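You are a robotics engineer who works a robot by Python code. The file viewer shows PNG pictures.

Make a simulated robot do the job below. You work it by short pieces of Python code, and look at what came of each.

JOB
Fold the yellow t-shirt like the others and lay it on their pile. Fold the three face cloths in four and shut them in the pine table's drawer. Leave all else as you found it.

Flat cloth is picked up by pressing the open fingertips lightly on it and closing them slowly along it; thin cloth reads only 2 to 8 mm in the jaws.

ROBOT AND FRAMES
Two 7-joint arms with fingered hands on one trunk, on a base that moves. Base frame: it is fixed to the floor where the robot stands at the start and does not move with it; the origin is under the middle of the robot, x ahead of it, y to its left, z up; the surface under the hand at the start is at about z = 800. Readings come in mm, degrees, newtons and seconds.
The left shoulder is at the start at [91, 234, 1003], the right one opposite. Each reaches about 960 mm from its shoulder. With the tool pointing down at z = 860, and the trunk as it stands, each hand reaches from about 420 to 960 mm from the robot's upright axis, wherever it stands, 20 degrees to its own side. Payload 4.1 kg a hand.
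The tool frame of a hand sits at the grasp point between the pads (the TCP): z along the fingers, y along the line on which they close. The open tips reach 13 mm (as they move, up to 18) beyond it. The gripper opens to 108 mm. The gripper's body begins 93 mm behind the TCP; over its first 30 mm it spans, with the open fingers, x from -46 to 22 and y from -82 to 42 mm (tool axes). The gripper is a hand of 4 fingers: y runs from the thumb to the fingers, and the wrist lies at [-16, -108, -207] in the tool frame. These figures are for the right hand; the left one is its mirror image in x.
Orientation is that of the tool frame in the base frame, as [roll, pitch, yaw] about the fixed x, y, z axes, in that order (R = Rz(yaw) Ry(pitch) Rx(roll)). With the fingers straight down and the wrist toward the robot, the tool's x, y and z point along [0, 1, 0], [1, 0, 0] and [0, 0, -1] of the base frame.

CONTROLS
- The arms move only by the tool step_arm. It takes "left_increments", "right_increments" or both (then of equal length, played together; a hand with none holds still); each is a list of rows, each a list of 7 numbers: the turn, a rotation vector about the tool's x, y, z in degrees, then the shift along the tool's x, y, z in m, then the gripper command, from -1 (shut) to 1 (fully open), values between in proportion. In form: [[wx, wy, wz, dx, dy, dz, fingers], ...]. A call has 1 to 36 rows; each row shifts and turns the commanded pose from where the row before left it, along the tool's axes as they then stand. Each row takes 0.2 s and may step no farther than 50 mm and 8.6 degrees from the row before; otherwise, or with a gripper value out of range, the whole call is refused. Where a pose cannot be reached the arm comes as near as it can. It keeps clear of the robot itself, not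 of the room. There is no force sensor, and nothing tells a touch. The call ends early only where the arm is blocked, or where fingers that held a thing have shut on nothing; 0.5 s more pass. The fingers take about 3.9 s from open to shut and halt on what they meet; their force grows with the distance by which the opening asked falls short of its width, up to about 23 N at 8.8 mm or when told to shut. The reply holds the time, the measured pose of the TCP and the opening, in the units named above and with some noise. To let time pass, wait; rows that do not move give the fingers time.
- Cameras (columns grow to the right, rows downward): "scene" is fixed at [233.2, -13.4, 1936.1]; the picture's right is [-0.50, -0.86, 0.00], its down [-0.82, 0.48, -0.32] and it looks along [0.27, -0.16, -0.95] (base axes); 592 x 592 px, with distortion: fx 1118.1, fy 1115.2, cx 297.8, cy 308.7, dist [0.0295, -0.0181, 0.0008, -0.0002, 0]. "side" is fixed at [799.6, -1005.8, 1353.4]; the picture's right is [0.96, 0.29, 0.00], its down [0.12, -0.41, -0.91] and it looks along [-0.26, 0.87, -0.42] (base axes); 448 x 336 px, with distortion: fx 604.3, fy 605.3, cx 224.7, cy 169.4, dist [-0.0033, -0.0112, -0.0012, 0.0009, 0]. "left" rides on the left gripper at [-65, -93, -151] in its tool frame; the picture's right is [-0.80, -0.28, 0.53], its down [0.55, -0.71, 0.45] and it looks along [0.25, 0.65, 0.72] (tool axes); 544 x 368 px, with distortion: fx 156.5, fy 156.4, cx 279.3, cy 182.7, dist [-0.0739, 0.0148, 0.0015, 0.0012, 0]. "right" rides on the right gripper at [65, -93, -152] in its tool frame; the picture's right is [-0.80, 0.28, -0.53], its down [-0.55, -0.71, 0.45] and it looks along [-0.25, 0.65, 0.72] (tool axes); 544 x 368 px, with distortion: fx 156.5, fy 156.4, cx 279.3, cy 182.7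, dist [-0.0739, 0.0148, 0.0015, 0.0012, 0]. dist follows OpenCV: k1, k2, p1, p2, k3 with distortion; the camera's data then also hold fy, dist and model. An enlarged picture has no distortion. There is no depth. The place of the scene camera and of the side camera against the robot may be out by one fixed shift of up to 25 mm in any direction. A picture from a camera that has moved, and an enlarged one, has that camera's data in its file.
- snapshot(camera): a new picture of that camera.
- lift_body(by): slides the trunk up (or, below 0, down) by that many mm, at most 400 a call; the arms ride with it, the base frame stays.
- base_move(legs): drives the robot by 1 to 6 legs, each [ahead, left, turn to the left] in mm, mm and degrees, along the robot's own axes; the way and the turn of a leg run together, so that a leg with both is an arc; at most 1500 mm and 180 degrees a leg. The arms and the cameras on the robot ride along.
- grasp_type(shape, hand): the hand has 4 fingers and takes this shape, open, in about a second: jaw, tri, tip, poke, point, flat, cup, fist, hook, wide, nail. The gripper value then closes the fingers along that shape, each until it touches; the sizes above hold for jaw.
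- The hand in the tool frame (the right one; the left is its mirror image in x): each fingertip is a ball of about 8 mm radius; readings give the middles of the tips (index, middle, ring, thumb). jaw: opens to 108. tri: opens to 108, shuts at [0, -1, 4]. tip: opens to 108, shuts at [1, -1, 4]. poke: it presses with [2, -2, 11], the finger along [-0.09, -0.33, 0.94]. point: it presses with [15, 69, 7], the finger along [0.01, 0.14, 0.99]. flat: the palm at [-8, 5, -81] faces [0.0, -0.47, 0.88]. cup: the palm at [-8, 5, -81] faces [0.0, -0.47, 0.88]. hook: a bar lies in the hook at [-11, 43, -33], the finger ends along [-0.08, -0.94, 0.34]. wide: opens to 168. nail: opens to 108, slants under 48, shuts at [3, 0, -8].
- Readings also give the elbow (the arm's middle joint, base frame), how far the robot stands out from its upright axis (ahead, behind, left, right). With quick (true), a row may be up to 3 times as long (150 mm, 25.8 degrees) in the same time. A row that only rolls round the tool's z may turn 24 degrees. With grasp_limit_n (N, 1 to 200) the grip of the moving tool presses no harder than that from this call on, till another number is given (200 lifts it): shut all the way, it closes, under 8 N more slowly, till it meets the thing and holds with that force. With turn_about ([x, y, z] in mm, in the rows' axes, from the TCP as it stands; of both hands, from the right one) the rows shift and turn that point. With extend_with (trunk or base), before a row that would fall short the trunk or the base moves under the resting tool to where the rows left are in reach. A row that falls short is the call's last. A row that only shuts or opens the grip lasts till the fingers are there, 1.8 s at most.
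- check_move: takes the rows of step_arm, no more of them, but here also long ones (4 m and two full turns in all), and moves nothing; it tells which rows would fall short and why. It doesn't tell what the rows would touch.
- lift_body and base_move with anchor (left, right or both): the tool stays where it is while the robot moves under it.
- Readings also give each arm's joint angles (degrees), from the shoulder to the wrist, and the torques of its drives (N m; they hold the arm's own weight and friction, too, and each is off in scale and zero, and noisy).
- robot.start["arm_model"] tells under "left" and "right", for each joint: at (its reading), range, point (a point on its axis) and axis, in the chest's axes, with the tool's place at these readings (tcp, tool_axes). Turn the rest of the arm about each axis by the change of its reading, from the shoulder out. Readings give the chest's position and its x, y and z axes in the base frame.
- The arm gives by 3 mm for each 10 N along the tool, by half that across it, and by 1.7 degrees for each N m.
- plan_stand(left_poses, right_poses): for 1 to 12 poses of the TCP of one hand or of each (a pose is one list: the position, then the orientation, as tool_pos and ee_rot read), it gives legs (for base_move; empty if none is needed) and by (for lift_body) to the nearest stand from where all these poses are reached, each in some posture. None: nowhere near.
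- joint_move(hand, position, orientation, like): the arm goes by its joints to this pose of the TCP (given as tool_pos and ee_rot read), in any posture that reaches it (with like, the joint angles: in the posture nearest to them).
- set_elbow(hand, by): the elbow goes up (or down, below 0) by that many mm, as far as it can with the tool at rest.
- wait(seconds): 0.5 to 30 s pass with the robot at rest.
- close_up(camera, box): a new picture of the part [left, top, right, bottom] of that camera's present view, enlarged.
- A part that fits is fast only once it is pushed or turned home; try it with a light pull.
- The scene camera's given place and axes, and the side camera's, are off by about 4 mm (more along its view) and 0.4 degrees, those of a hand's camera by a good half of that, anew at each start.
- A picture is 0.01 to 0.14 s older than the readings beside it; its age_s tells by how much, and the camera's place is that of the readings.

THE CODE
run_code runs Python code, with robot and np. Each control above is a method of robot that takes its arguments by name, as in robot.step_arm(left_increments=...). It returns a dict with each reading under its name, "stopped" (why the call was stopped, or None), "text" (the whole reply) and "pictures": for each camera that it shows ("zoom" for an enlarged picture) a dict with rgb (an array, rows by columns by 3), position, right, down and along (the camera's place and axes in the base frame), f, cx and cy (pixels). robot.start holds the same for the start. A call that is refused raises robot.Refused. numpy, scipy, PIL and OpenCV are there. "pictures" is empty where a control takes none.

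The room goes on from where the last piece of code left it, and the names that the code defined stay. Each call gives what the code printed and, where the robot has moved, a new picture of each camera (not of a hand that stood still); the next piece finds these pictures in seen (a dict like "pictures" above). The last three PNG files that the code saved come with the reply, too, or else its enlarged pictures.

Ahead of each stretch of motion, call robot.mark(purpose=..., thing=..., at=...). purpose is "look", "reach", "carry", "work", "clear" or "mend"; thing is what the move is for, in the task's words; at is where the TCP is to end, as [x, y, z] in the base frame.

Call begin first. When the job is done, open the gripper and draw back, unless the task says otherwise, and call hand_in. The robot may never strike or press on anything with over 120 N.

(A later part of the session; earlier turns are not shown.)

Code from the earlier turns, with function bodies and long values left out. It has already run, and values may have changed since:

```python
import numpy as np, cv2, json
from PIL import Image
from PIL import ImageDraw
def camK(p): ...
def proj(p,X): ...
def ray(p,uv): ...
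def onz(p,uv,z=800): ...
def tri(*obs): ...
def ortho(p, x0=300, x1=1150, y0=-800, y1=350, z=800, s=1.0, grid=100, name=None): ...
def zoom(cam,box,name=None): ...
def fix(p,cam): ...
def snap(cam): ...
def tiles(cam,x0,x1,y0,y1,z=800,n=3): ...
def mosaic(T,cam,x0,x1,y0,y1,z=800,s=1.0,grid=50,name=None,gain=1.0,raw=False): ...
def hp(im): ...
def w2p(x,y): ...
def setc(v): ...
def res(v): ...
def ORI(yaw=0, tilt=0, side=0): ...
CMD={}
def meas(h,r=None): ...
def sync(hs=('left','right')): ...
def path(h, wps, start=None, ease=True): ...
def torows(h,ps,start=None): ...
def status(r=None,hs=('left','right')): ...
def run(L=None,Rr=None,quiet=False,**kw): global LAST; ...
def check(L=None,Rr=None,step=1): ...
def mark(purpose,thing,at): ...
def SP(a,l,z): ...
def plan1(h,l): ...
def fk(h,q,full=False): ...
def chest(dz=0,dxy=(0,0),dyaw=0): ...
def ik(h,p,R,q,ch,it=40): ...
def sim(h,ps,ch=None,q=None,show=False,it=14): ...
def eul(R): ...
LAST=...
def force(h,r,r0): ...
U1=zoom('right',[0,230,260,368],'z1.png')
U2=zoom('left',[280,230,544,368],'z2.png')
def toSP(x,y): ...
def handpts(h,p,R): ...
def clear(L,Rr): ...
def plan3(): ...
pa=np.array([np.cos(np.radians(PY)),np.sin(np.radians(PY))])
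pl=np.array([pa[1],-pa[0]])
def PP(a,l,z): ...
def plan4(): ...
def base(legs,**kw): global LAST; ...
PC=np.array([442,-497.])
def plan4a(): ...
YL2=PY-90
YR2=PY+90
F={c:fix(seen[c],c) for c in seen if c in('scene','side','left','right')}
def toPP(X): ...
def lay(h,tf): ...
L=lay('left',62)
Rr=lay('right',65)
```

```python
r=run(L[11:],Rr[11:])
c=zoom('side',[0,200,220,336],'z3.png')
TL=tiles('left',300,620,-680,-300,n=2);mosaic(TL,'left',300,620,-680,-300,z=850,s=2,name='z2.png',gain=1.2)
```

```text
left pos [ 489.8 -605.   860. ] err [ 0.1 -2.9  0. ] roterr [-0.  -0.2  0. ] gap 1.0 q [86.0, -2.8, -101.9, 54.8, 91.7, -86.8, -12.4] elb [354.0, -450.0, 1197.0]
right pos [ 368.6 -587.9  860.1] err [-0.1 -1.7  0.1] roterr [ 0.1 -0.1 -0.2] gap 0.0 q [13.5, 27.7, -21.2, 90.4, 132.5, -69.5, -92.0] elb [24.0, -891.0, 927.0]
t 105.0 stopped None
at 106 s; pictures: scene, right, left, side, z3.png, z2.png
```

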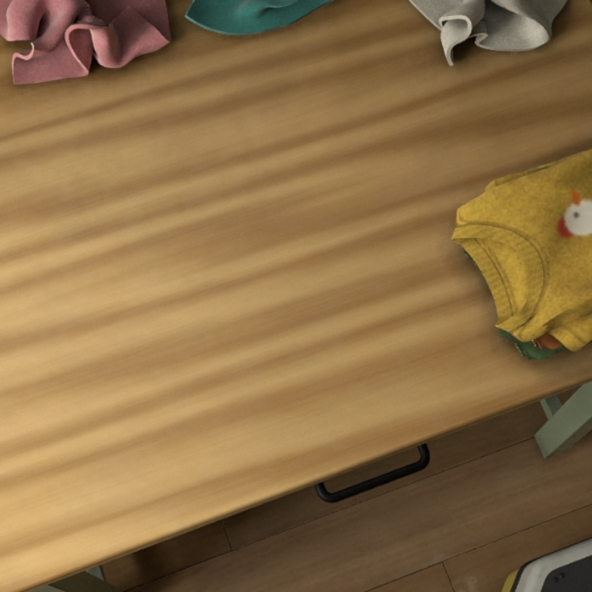

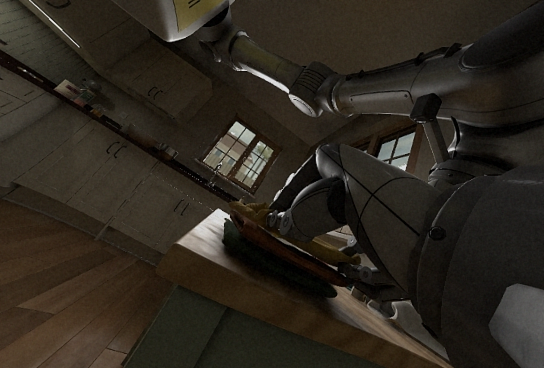

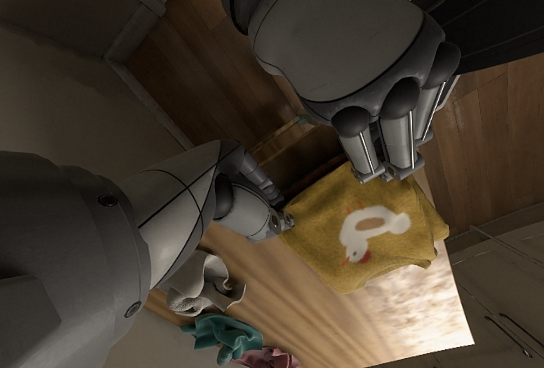

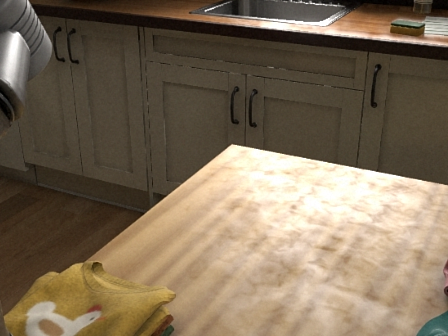

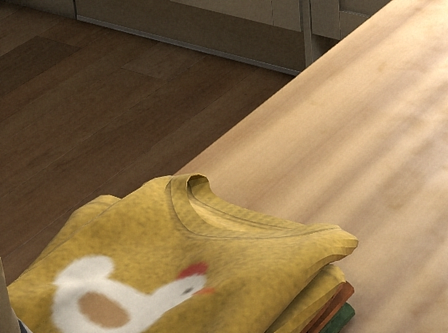

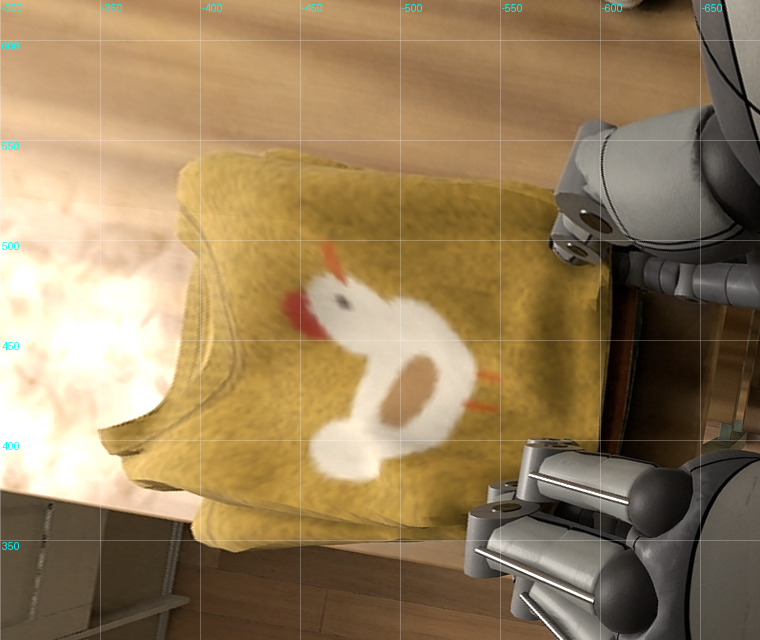

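```python
mark('clear','yellow t-shirt',PP(61,150,930))
L=path('left',[(2,PP(61,104,859),None,0),(6,PP(61,108,865),None,24),(4,PP(61,142,880),ORI(YL2,-55),28),(6,PP(66,120,985),ORI(YL2,-25),30)])
Rr=path('right',[(2,PP(-61,104,859),None,0),(6,PP(-61,108,865),None,24),(4,PP(-61,142,880),ORI(YR2,58),28),(6,PP(-66,135,975),ORI(YR2,30),30)])
print(clear(L,Rr),sim('left',L),sim('right',Rr))
r=run(L,Rr)
c=zoom('side',[0,200,220,336],'z3.png')
TL=tiles('left',300,620,-680,-300,n=2);mosaic(TL,'left',300,620,-680,-300,z=855,s=2,name='z2.png',gain=1.2)
a=zoom('right',[170,180,370,368],'z1.png')
```

```text
(50, 10, (np.int64(2), np.int64(4))) (np.float64(0.0), array([  85.,   -6., -102.,   49.,   91.,  -88.,  -15.]), array([ 89.,  26., -83.,  90.,  92., -68.,  -6.]), np.float64(10.0)) (np.float64(0.0), array([ 11.,  23., -22.,  89.,  98., -75., -91.]), array([ 22.,  42., -12., 125., 132., -64., -40.]), np.float64(9.0))
left pos [ 490.9 -626.2  985.8] err [-0.9 -1.6  0.8] roterr [-0.  -0.1  0.1] gap 29.3 q [84.5, 25.3, -77.0, 91.2, 88.0, -73.2, -5.5] elb [418.0, -283.0, 1252.0]
right pos [ 358.3 -624.6  974.7] err [-0.6 -2.4 -0.3] roterr [ 0.2 -0.1  0. ] gap 29.2 q [28.8, 53.9, -33.4, 125.8, 105.6, -50.7, -43.7] elb [67.0, -1020.0, 1066.0]
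t 110.9 stopped None
at 111 s; pictures: scene, right, left, side, z3.png, z2.png, z1.png
```

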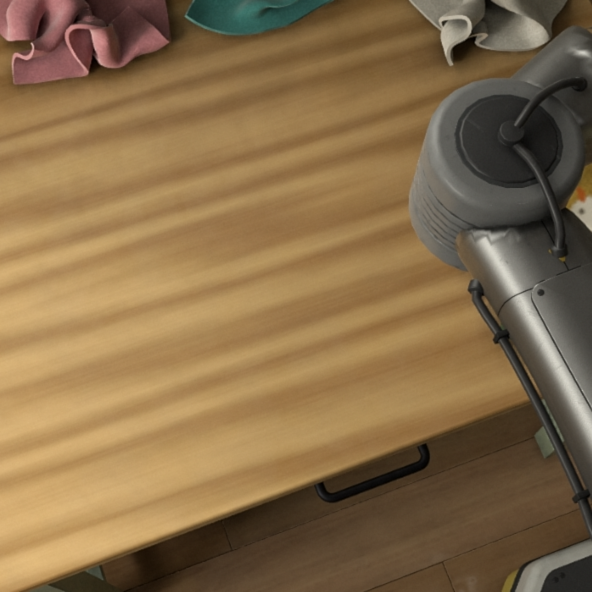

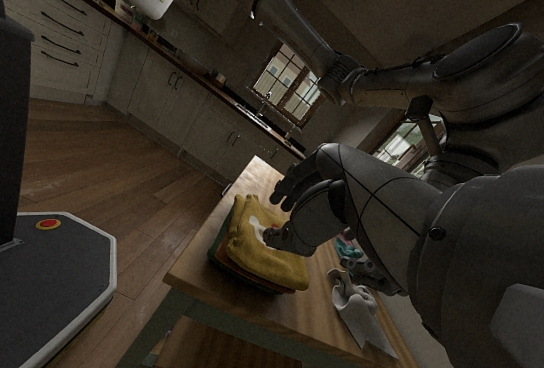

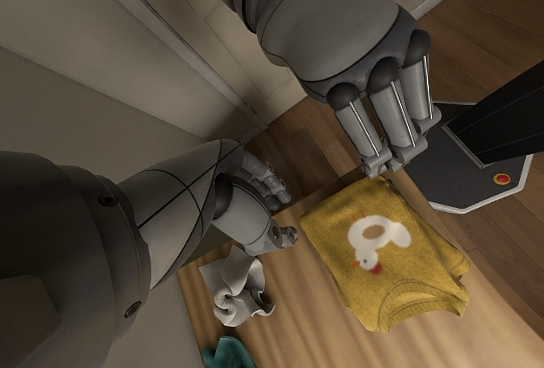

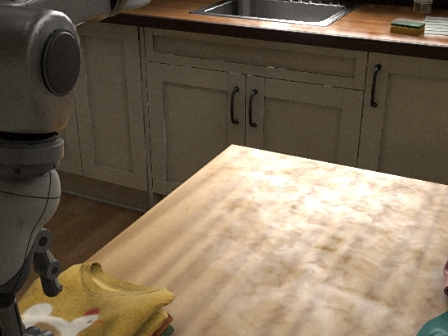

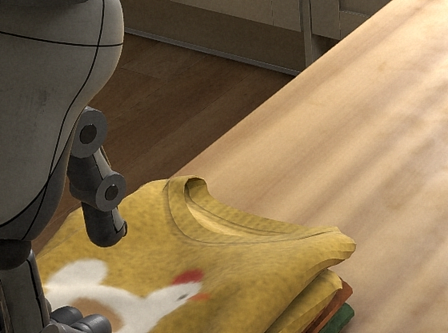

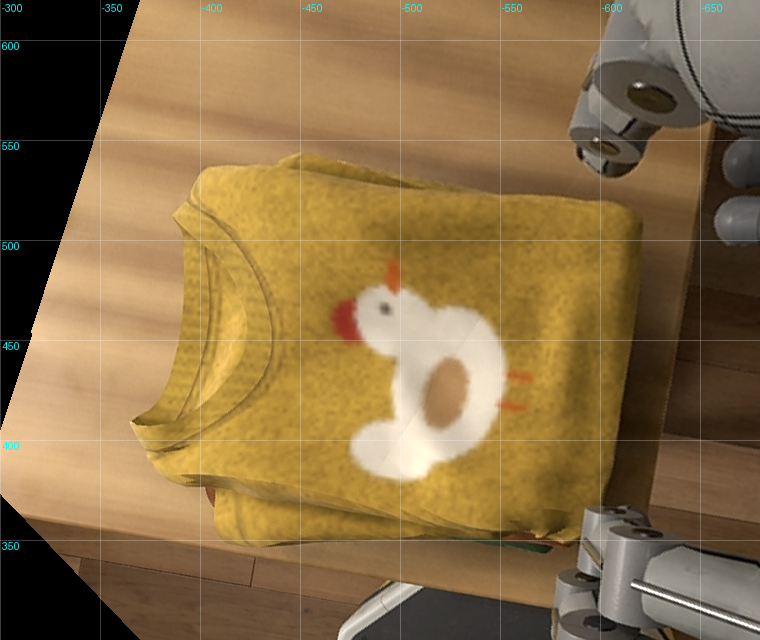

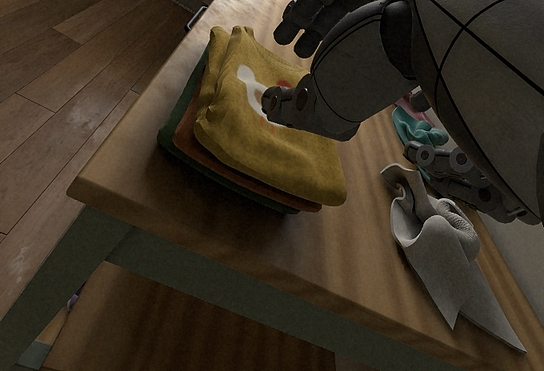

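```python
C=fix(c,'side');F={k:fix(seen[k],k) for k in ('scene','side','left','right')}
def m2w(px,py,x1,y1,s,z): return np.array([x1-py/s,y1-px/s,z])
for (px,py),uv in [((385,309),(184,296)),((131,422),(205,178)),((173,215),(355,246)),((270,345),(185,235))]:
    X,e=tri((F['left'],proj(F['left'],m2w(px,py,620,-300,2,855))[0]),(C,uv));print(X,e)
WL=zoom('left',[170,220,310,340],'z1.png');WR=zoom('right',[310,220,420,368],'z2.png')
WS=zoom('scene',[390,0,592,110],'z3.png')
```

```text
[ 464.  -496.1  864. ] [0.7, 0.7]
[ 408.4 -363.1  850.9] [0.6, 0.6]
[ 521.1 -363.5  818.2] [2.1, 2.1]
[ 443.8 -448.5  873.1] [4.4, 4.4]
at 111 s; pictures: z1.png, z2.png, z3.png
```

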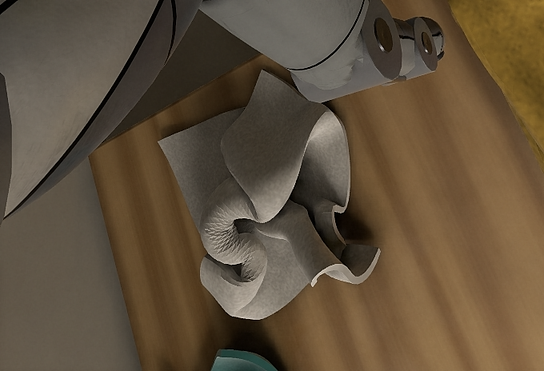

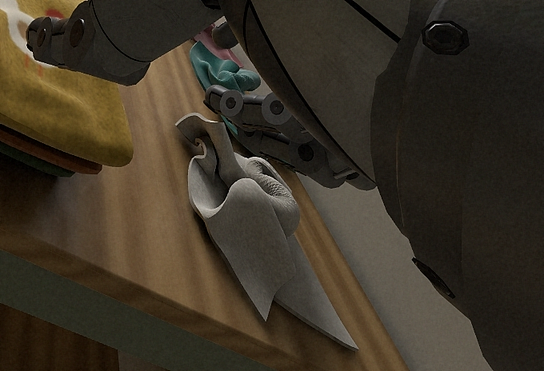

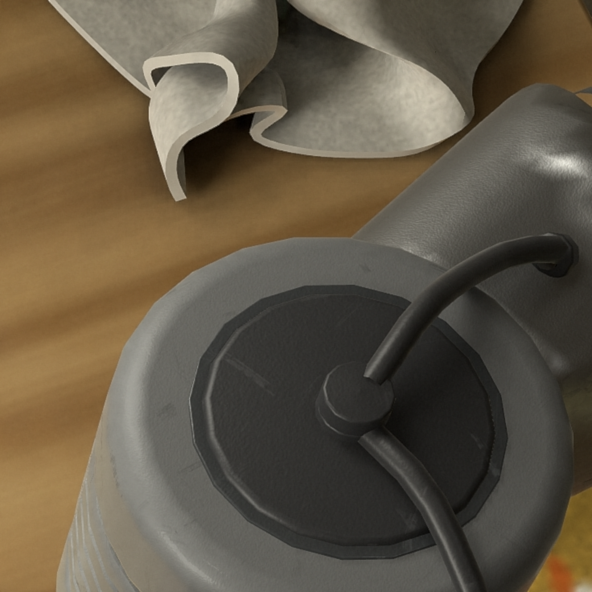

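```python
A,B,S=fix(WL,'left'),fix(WR,'right'),fix(WS,'scene')
for n,o in [('A',((A,(262,70)),(B,(266,320)))),('B',((A,(159,140)),(B,(358,349)))),('C',((A,(380,248)),(B,(176,124)),(S,(180,199)))),('S',((A,(334,208)),(S,(283,109)))),('loop',((A,(313,286)),(S,(146,66)))),('hump',((A,(328,110)),(B,(240,181))))]:
    print(n,*tri(*o))
def big(cam,box,name,g=1.6,k=2):
    p=zoom(cam,box);im=np.clip((p['rgb']/255.)**0.8*255*g,0,255).astype(np.uint8)
    Image.fromarray(im).resize((im.shape[1]*k,im.shape[0]*k),Image.BICUBIC).save(name)
    q=fix(p,cam);q=dict(q);q['f']=p['f']*k;q['cx']=(p['cx']+.5)*k-.5;q['cy']=(p['cy']+.5)*k-.5
    if 'fy' in q:q['fy']=p['fy']*k
    q['rgb']=np.array(Image.open(name));return q
WL2=big('left',[188,238,288,332],'z1.png',1.4);WR2=big('right',[320,260,410,368],'z2.png',2.0)
```

```text
A [ 721.5 -677.1  801.4] [1.1, 1.1]
B [ 870.9 -691.   803.3] [0.4, 0.4]
C [ 700.5 -500.9  806.5] [2.0, 1.6, 0.7]
S [ 702.6 -546.3  829.4] [0.5, 0.5]
loop [ 744.3 -510.2  836.8] [2.6, 2.6]
hump [ 631.5 -612.7  880.9] [8.1, 8.1]
at 111 s; pictures: z1.png, z2.png
```

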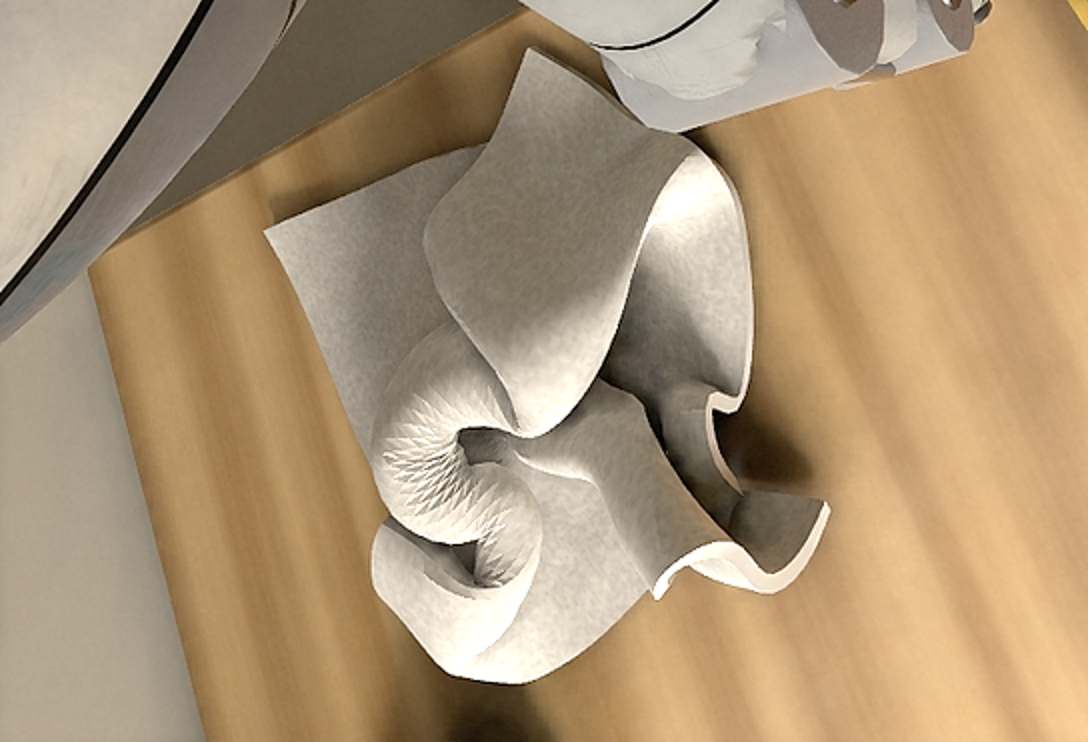

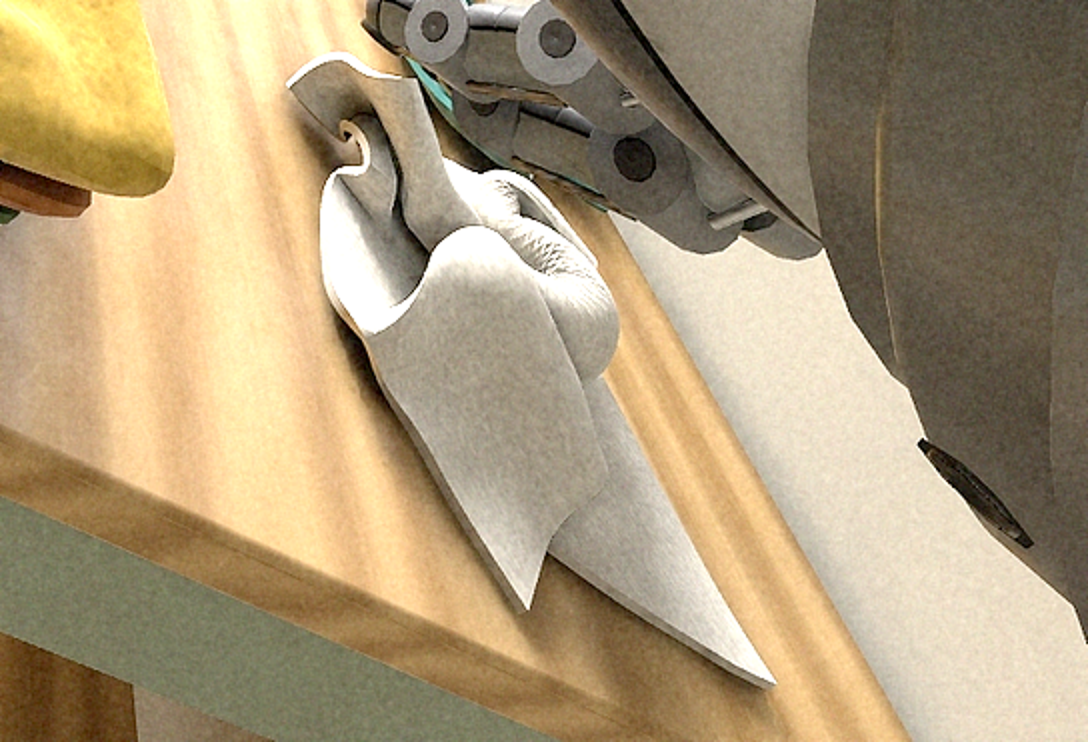

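```python
TY=-9.7;eu=np.array([np.cos(np.radians(TY)),np.sin(np.radians(TY))]);ev=np.array([-eu[1],eu[0]])
def TP(u,v,z): return np.r_[u*eu+v*ev,z]
def toT(X): X=np.asarray(X,float); return np.round([X[:2]@eu,X[:2]@ev,*X[2:]],1)
mosaic([WL2],None,640,940,-740,-440,z=806,s=3,name='z1.png',grid=20)
P2=fix(U2,'left');P1=fix(U1,'right')
for z in (150,200,250,300): print(z,[toT(x) for x in onz(P2,[(216,329),(540,273)],z)],[toT(x) for x in onz(P1,[(0,240),(150,293)],z)])
print(toT([*LAST['robot x, y, heading'][:2],0]))
for o in [((WL2,(650,130)),(WR2,(375,345))),((WL2,(428,235)),(WR2,(606,480))),((WL2,(530,432)),(WR2,(475,228))),((WL2,(770,590)),(WR2,(335,55))),((WL2,(745,490)),(WR2,(345,135))),((WL2,(735,547)),(WR2,(385,76)))]:
    print(*tri(*o))
```

```text
150 [array([485.6, 271.9, 150. ]), array([ 483.5, -108.1,  150. ])] [array([482.8, 165.2, 150. ]), array([479.9,  -1.1, 150. ])]
200 [array([475.7, 261.6, 200. ]), array([473.7, -93.7, 200. ])] [array([473.7, 146.3, 200. ]), array([471.1,  -9.1, 200. ])]
250 [array([465.7, 251.2, 250. ]), array([463.8, -79.4, 250. ])] [array([464.8, 127.5, 250. ]), array([462.2, -17.2, 250. ])]
300 [array([455.7, 240.8, 300. ]), array([453.9, -65. , 300. ])] [array([455.7, 108.6, 300. ]), array([453.3, -25.3, 300. ])]
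[ -14.6 -469.9    0. ]
[ 677.4 -619.7  815.3] [5.8, 5.8]
[ 783.7 -645.3  819.8] [1.3, 1.3]
[ 764.7 -568.6  832.1] [3.2, 3.2]
[ 719.8 -493.7  826. ] [0.3, 0.3]
[ 730.9 -516.8  804.4] [3.2, 3.2]
[ 708.2 -517.6  848.4] [5.1, 5.1]
at 111 s; pictures: z1.png
```

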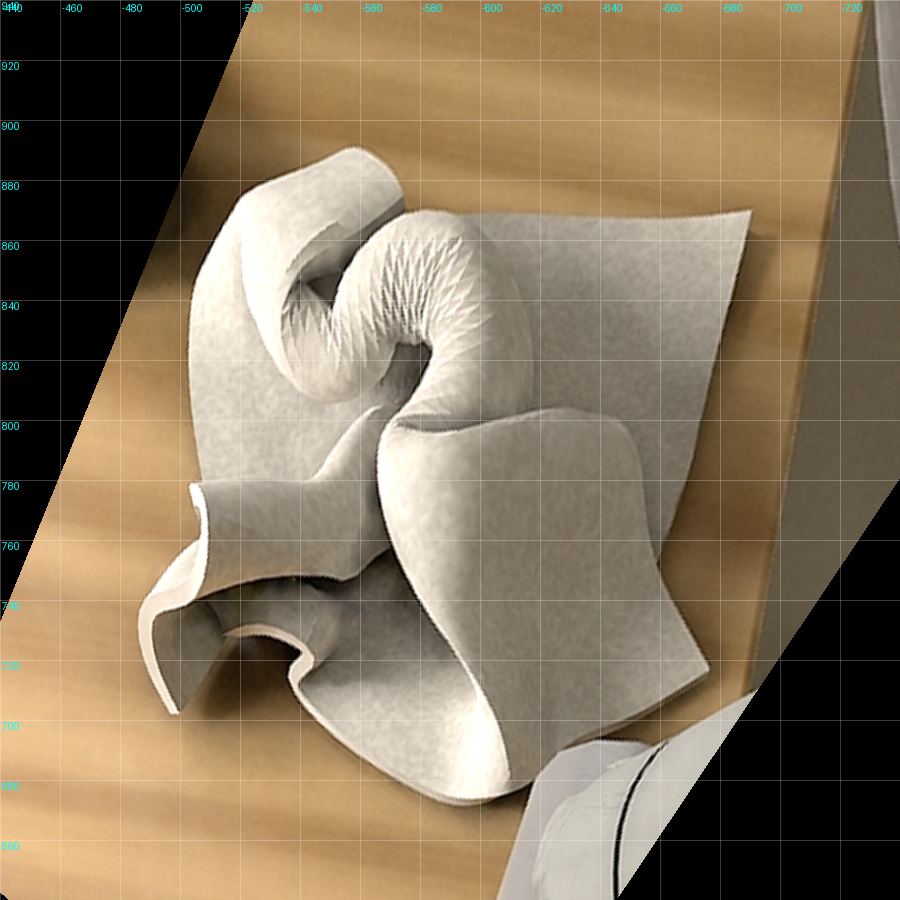

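```python
def chestb(u,v,hd=TY,dz=0):
    b=np.array(LAST['robot x, y, heading']);d=TP(u,v,0)[:2]-b[:2]
    return chest(dz,d,hd-b[2])
for u,dz in ((65,0),(65,-60),(65,-120),(30,-120)):
    ch=chestb(u,-470,dz=dz)
    L=path('left',[(12,(700,-499,900),ORI(-85,0,15),24),(4,(714,-499,818),None,24),(10,TP(740,-320,1120),ORI(TY-45,10),0)],start=(CMD['left'][0]+[u+15,-14,0],CMD['left'][1],30))
    Rr=path('right',[(12,(715,-660,900),ORI(70,0),24),(4,(728,-660,813),None,24),(10,TP(740,-560,1120),ORI(TY+45,10),0)],start=(CMD['right'][0]+[u+15,-14,0],CMD['right'][1],30))
    print(u,dz,clear(L,Rr),sim('left',L,ch,it=10),sim('right',Rr,ch,it=10))
```

```text
65 0 (-5, 5, (np.int64(2), np.int64(2))) (np.float64(0.0), array([ 59.,  25., -77.,  84.,  67., -73., -24.]), array([ 84.,  64., -57., 115.,  88., -34.,  24.]), np.float64(7.0)) (np.float64(0.0), array([ 30.,  17., -54.,  41.,  63., -65., -60.]), array([ 64.,  54., -34., 124., 105., -51.,  26.]), np.float64(13.0))
65 -60 (-5, 5, (np.int64(2), np.int64(2))) (np.float64(0.0), array([ 62.,  27., -74.,  90.,  71., -77., -21.]), array([ 89.,  66., -55., 113.,  93., -39.,  23.]), np.float64(7.0)) (np.float64(0.0), array([ 34.,  23., -53.,  54.,  70., -68., -50.]), array([ 68.,  56., -31., 128., 108., -52.,  27.]), np.float64(11.0))
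65 -120 (-5, 5, (np.int64(2), np.int64(2))) (np.float64(0.0), array([ 65.,  28., -70.,  90.,  74., -81., -19.]), array([ 93.,  66., -54., 111.,  97., -44.,  21.]), np.float64(6.0)) (np.float64(0.0), array([ 39.,  27., -52.,  61.,  76., -71., -44.]), array([ 75.,  58., -27., 130., 111., -53.,  27.]), np.float64(11.0))
30 -120 (-5, 5, (np.int64(2), np.int64(2))) (np.float64(0.0), array([ 67.,  27., -71.,  85.,  80., -81., -27.]), array([ 93.,  63., -55., 103.,  97., -45.,  16.]), np.float64(6.0)) (np.float64(0.0), array([ 39.,  19., -51.,  39.,  77., -73., -56.]), array([ 77.,  59., -26., 129., 112., -54.,  22.]), np.float64(11.0))
at 111 s; pictures: none, as the robot has not moved
```

```python
mark('reach','white face cloth',(714,-499,870))
base([[80,0,0]]);print(toT([*LAST['robot x, y, heading'][:2],0]))
L=path('left',[(5,(620,-520,975),ORI(-92,-10,5),24),(7,(708,-499,900),ORI(-85,0,15),24),(2,(712,-499,875),None,24)])
Rr=path('right',[(5,(500,-680,970),ORI(80,18),24),(7,(715,-670,900),ORI(70,0),24),(2,(726,-662,870),None,24)])
print(clear(L,Rr),sim('left',L),sim('right',Rr))
r=run(L,Rr)
WL3=big('left',[240,150,400,300],'z1.png',1.3);WR3=big('right',[200,150,360,300],'z2.png',1.6)
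WS3=big('scene',[400,0,592,110],'z3.png',1.1,1)
```

```text
base [ -93.6 -460.7  -10.1] -> [-15.7, -478.4, -10.0] None
[  65.1 -474.2    0. ]
(60, 0, (np.int64(2), np.int64(2))) (np.float64(0.0), array([ 61.,  27., -77.,  91.,  70., -72., -20.]), array([ 84.,  48., -72., 105.,  88., -39.,  -6.]), np.float64(6.0)) (np.float64(0.0), array([ 29.,  23., -52.,  55.,  88., -65., -50.]), array([ 64.,  55., -33., 124., 106., -52., -34.]), np.float64(10.0))
left pos [ 711.3 -498.9  876.2] err [-0.7  0.1  1.2] roterr [ 0.1  0.  -0.2] gap 24.2 q [60.6, 44.3, -71.7, 91.9, 69.6, -40.1, -19.5] elb [455.0, -125.0, 1150.0]
right pos [ 725.4 -660.5  871.4] err [-0.6  1.5  1.4] roterr [-0.1  0.   0.1] gap 24.4 q [63.1, 23.6, -50.7, 57.0, 87.6, -64.0, -48.2] elb [366.0, -846.0, 1122.0]
t 116.3 stopped None
at 116 s; pictures: scene, right, left, side, z1.png, z2.png, z3.png
```

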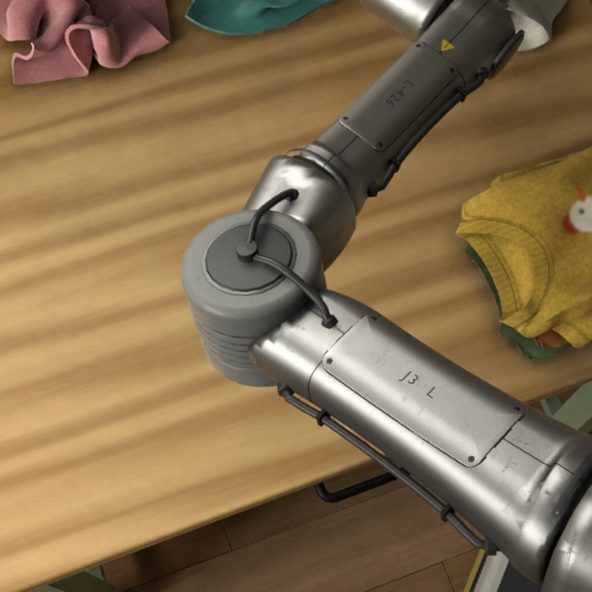

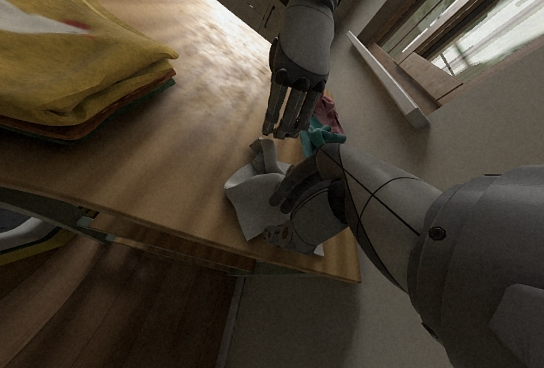

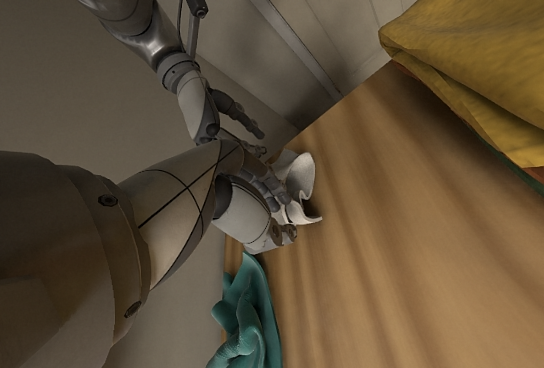

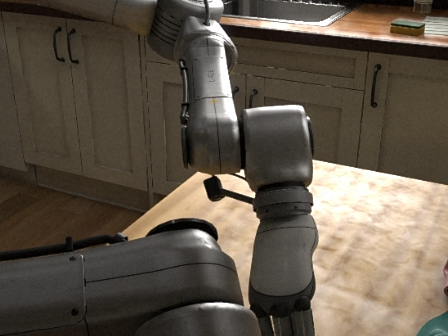

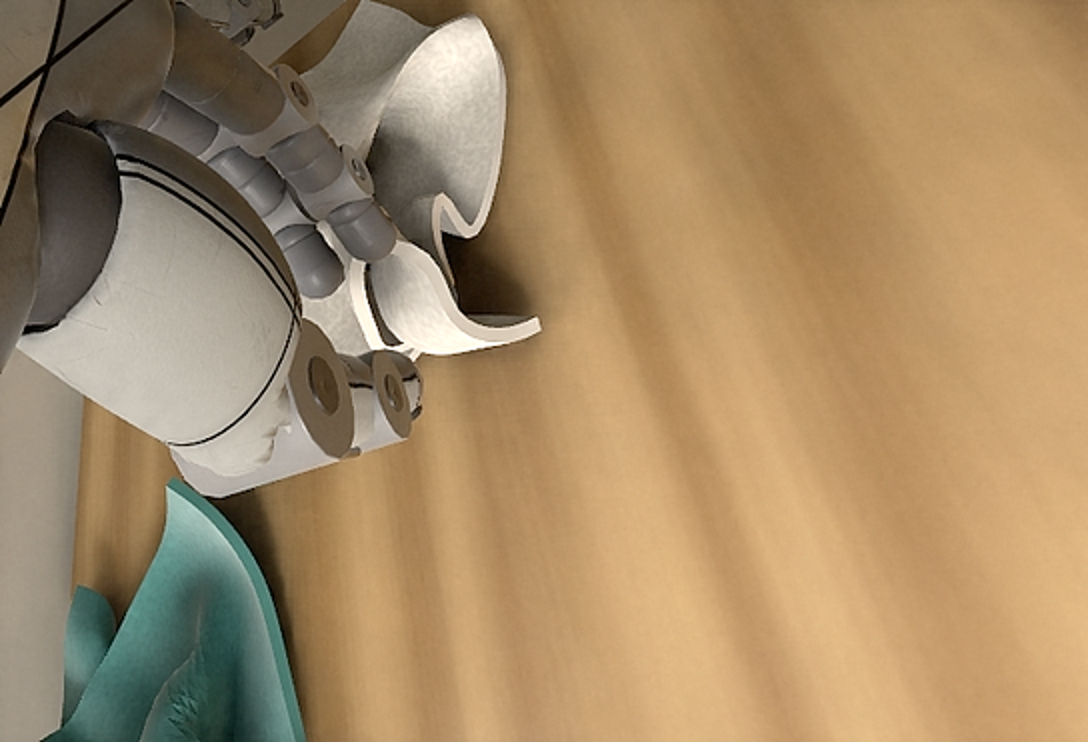

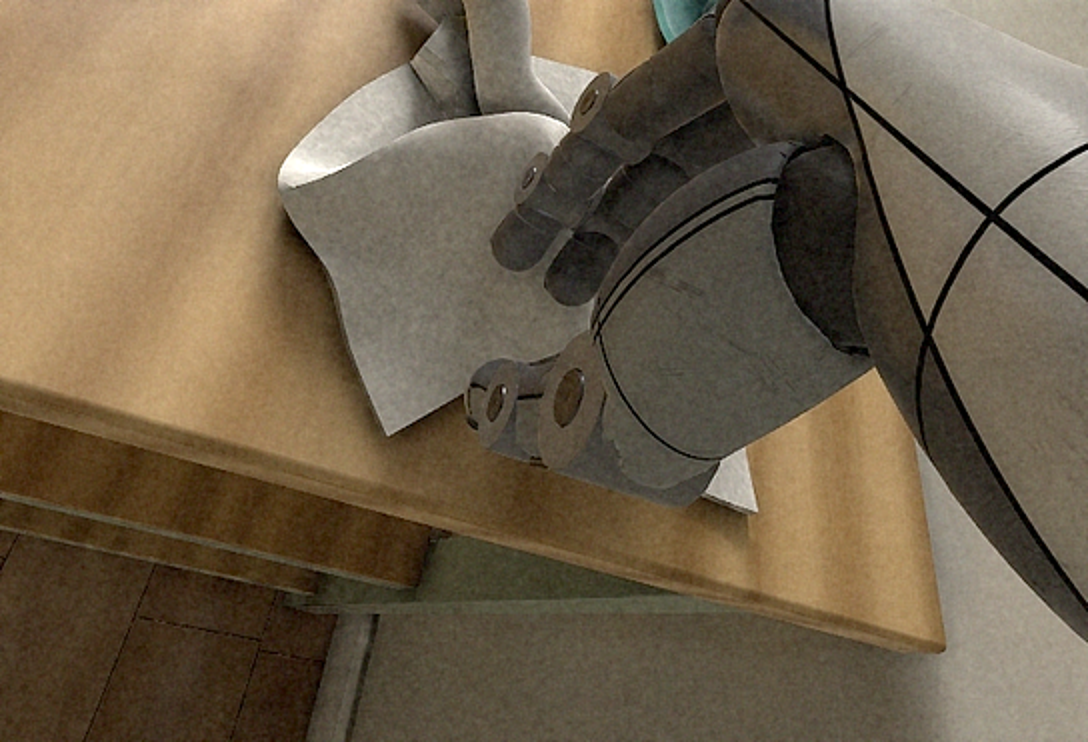

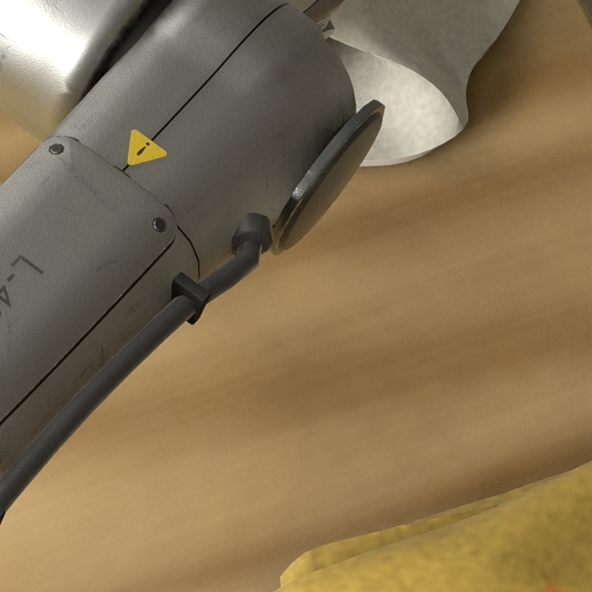

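```python
print('A',*tri((WR3,(388,433)),(WL2,(528,48)),(WR2,(527,608))))
print('C',*tri((WL3,(540,325)),(WL2,(828,505)),(WR2,(288,84))))
print('rim',*tri((WL3,(470,335)),(WL2,(770,585))))
def tips(h,p,R,g):
    m=1 if h=='right' else -1;y=8+g/2
    return np.array([np.array(p)+R.apply(a) for a in [(8.5*m,y,4),(-10*m,y,4),(-27*m,y,0),(-1.5*m,-y,2.6)]])
def overlay(q,pts,name,rad=8):
    im=Image.fromarray(q['rgb']).copy();d=ImageDraw.Draw(im)
    for i,X in enumerate(pts):
        u,v=proj(q,X)[0];rr=q['f']*rad/((X-q['position'])@q['along'])
        d.ellipse([u-rr,v-rr,u+rr,v+rr],outline=['red','orange','yellow','cyan'][i%4],width=2)
    im.save(name)
gl=((713,-498,816),ORI(-85,0,12),24);gr=((724,-658,814),ORI(72,3),24)
pts=np.vstack([tips('left',*gl),tips('right',*gr)]);print(np.round(pts))
overlay(WL2,pts,'z1.png');overlay(WL3,pts[:4],'z2.png');overlay(WR3,pts[4:],'z3.png')
```

```text
A [ 719.1 -678.2  802.1] [1.5, 1.6, 0.6]
C [ 702.5 -499.2  803.8] [1.7, 1.7, 1.8]
rim [ 710.9 -496.2  832. ] [2.2, 2.2]
[[ 707. -519.  810.]
 [ 725. -517.  814.]
 [ 741. -516.  822.]
 [ 713. -478.  814.]
 [ 722. -636.  811.]
 [ 740. -642.  811.]
 [ 756. -647.  815.]
 [ 719. -677.  810.]]
at 116 s; pictures: z1.png, z2.png, z3.png
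```

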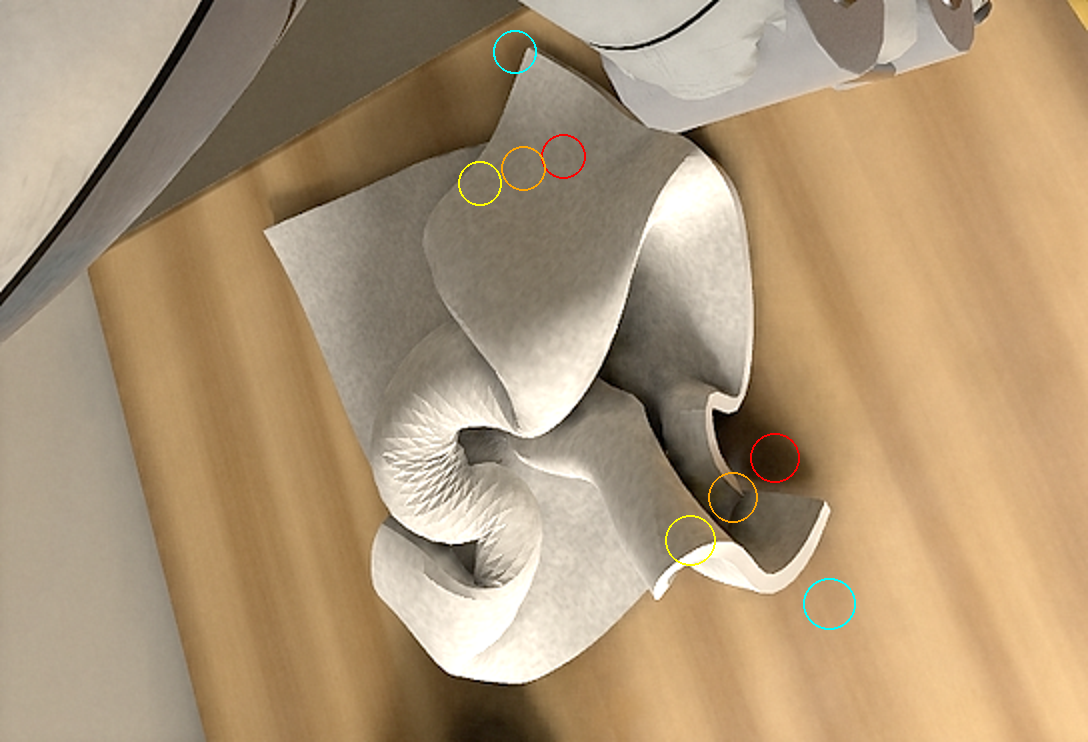

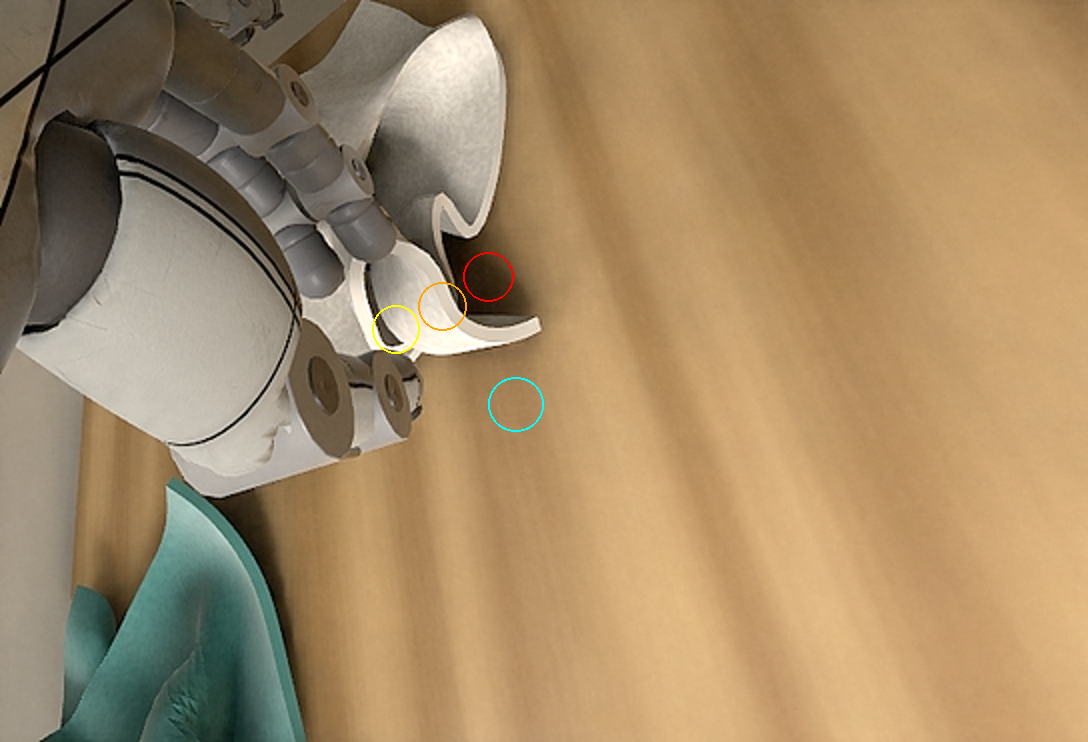

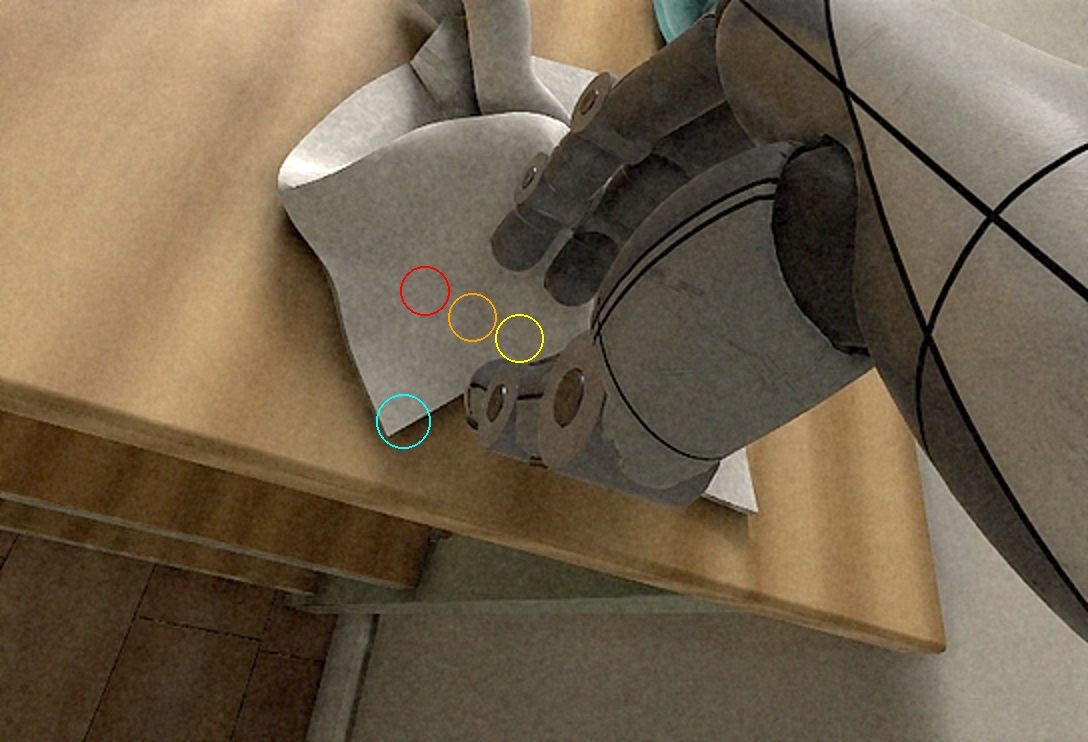

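```python
gl=((711,-499,818),ORI(-92,0,24),24);gr=((717,-656,812.5),ORI(84,2,-6),24)
print(np.round(np.vstack([tips('left',*gl),tips('right',*gr)])))
mark('reach','white face cloth',gl[0])
L=path('left',[(3,(701,-499,842),gl[1],24),(3,gl[0],None,24)]);Rr=path('right',[(3,(717,-657,838),gr[1],24),(3,gr[0],None,24)])
L+=path('left',[(8,None,None,0),(2,None,None,0)],start=L[-1],ease=False)
Rr+=path('right',[(8,None,None,0),(2,None,None,0)],start=Rr[-1],ease=False)
print(clear(L,Rr),sim('left',L),sim('right',Rr))
r=run(L,Rr)
for h in('left','right'): print(r[h+'_fingertips'])
a=big('left',[240,150,360,270],'z1.png',1.3,1);b=big('right',[200,130,330,270],'z2.png',1.6,1)
```

```text
[[ 704. -519.  811.]
 [ 721. -519.  818.]
 [ 735. -520.  829.]
 [ 714. -479.  816.]
 [ 711. -635.  808.]
 [ 729. -637.  810.]
 [ 746. -639.  816.]
 [ 717. -676.  809.]]
(52, 5, (np.int64(1), np.int64(1))) (np.float64(0.0), array([ 55.,  41., -75.,  88.,  59., -38., -28.]), array([ 59.,  44., -72.,  93.,  67., -31., -21.]), np.float64(5.0)) (np.float64(0.0), array([ 61.,  18., -50.,  45.,  89., -65., -74.]), array([ 63.,  23., -48.,  54.,  92., -64., -55.]), np.float64(9.0))
left pos [ 710.5 -498.7  819.6] err [-0.5  0.3  1.6] roterr [-0.2 -0.1  0. ] gap 2.9 q [54.9, 42.1, -74.2, 89.5, 59.8, -31.1, -26.3] elb [439.0, -125.0, 1111.1]
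right pos [ 717.5 -653.9  815.7] err [0.5 2.1 3.2] roterr [-0.3 -0.3  0.1] gap 7.4 q [61.2, 19.5, -50.4, 48.6, 91.9, -63.4, -72.0] elb [364.0, -823.0, 1102.0]
t 121.0 stopped None
[[-10.1, 6.3, 2.3], [9.2, 11.2, 3.8], [27.1, 4.1, 0.2], [-3.2, -1.7, 0.1]]
[[10.1, 9.9, 4.2], [-8.5, 12.0, 3.9], [-28.5, 8.0, -0.4], [2.5, -3.3, 1.3]]
at 121 s; pictures: scene, right, left, side, z1.png, z2.png
```

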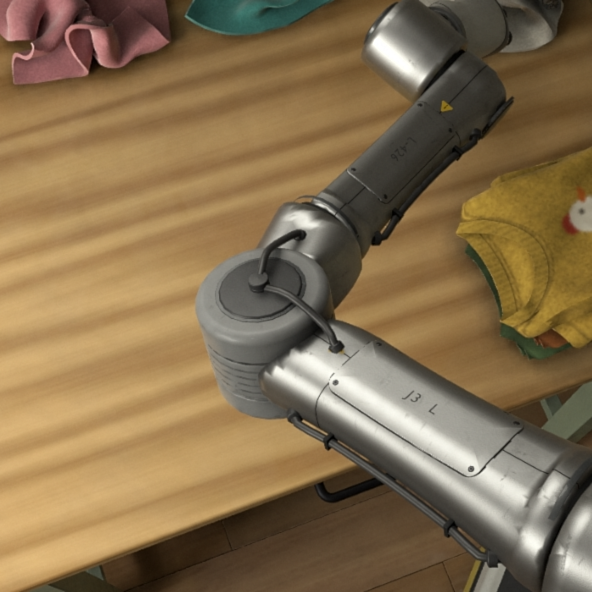

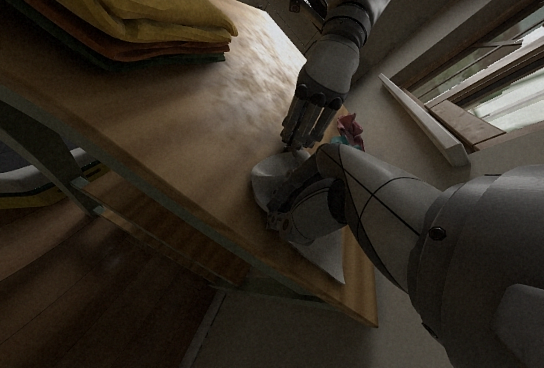

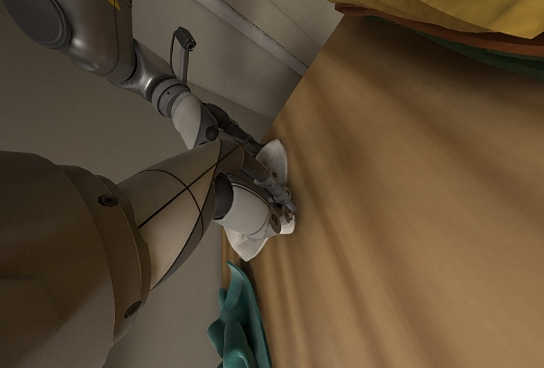

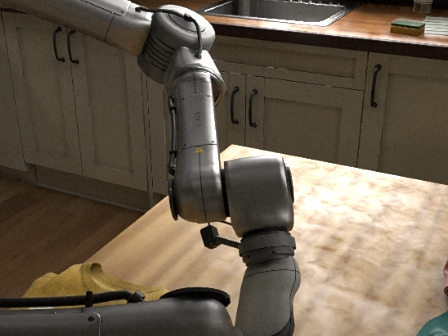

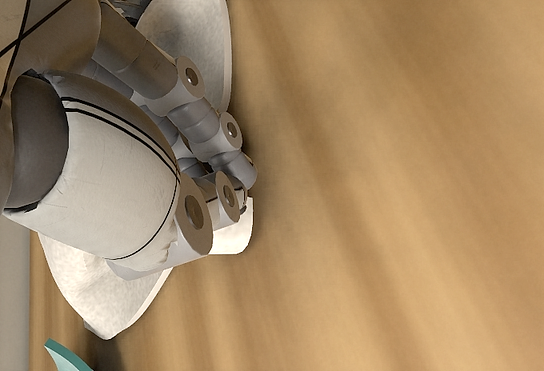

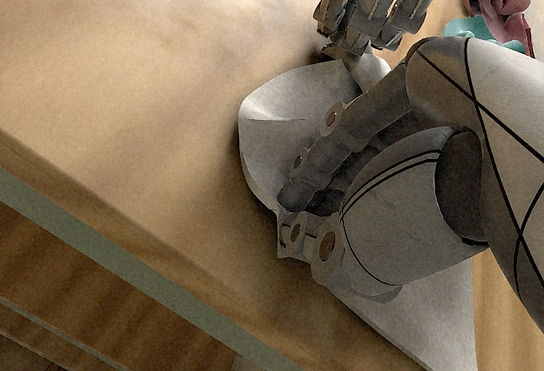

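```python
mark('carry','white face cloth',TP(760,-330,1110))
L=path('left',[(4,TP(780,-362,870),ORI(-85,0,18),0),(10,TP(760,-325,1100),ORI(TY-50,5,0),0)])
Rr=path('right',[(4,TP(805,-524,868),ORI(75,2,-4),0),(10,TP(760,-525,1100),ORI(TY+50,5,0),0)])
print(clear(L,Rr),sim('left',L),sim('right',Rr))
r=run(L,Rr)
```

```text
(53, 0, (np.int64(1), np.int64(1))) (np.float64(0.0), array([ 55.,  42., -74.,  89.,  61., -56., -26.]), array([ 69.,  59., -57., 107.,  80., -32.,  12.]), np.float64(4.0)) (np.float64(0.0), array([ 59.,  19., -52.,  47.,  67., -68., -72.]), array([ 65.,  43., -47., 104.,  92., -60.,  18.]), np.float64(10.0))
STOPPED stopped in row 14 (left hand): the held thing left the tool; the commanded pose is now the measured one
time: 124.9
left_tool_pos: [693.1, -447.7, 1101.5]
left_ee_rot: [175.0, -0.1, 30.4]
left_finger_gap: 0.0
left_shape: jaw
left_fingertips: [[-9.0, 4.0, 3.3], [10.4, 3.1, 4.6], [27.1, 4.1, 0.2], [-0.7, -7.8, 3.1]]
left_joint angles: [69.7, 60.7, -58.1, 108.0, 80.3, -54.7, 13.6]
left_joint torques: [21.14, 12.13, 11.95, 2.02, -1.06, 0.87, 0.16]
left_elbow: [438.0, -53.0, 1257.0]
right_tool_pos: [659.1, -643.5, 1101.5]
right_ee_rot: [175.0, 0.2, 130.2]
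right_finger_gap: 2.2
right_shape: jaw
right_fingertips: [[10.1, 9.9, 4.2], [-10.6, 7.9, 3.7], [-27.7, 3.5, 0.9], [2.5, -3.3, 1.3]]
right_joint ang
left pos [ 693.1 -447.7 1101.5] err [-1.3  0.7  1.5] roterr [ 0.1 -0.1  0.1] gap 0.0 q [69.7, 60.7, -58.1, 108.0, 80.3, -54.7, 13.6] elb [438.0, -53.0, 1257.0]
right pos [ 659.1 -643.5 1101.5] err [-1.6  2.   1.5] roterr [-0.2 -0.1 -0.1] gap 2.2 q [64.6, 42.0, -45.9, 105.3, 66.3, -69.9, 18.8] elb [328.0, -951.0, 1180.0]
t 124.9 stopped stopped in row 14 (left hand): the held thing left the tool; the commanded pose is now the measured one
at 125 s; pictures: scene, right, left, side
```

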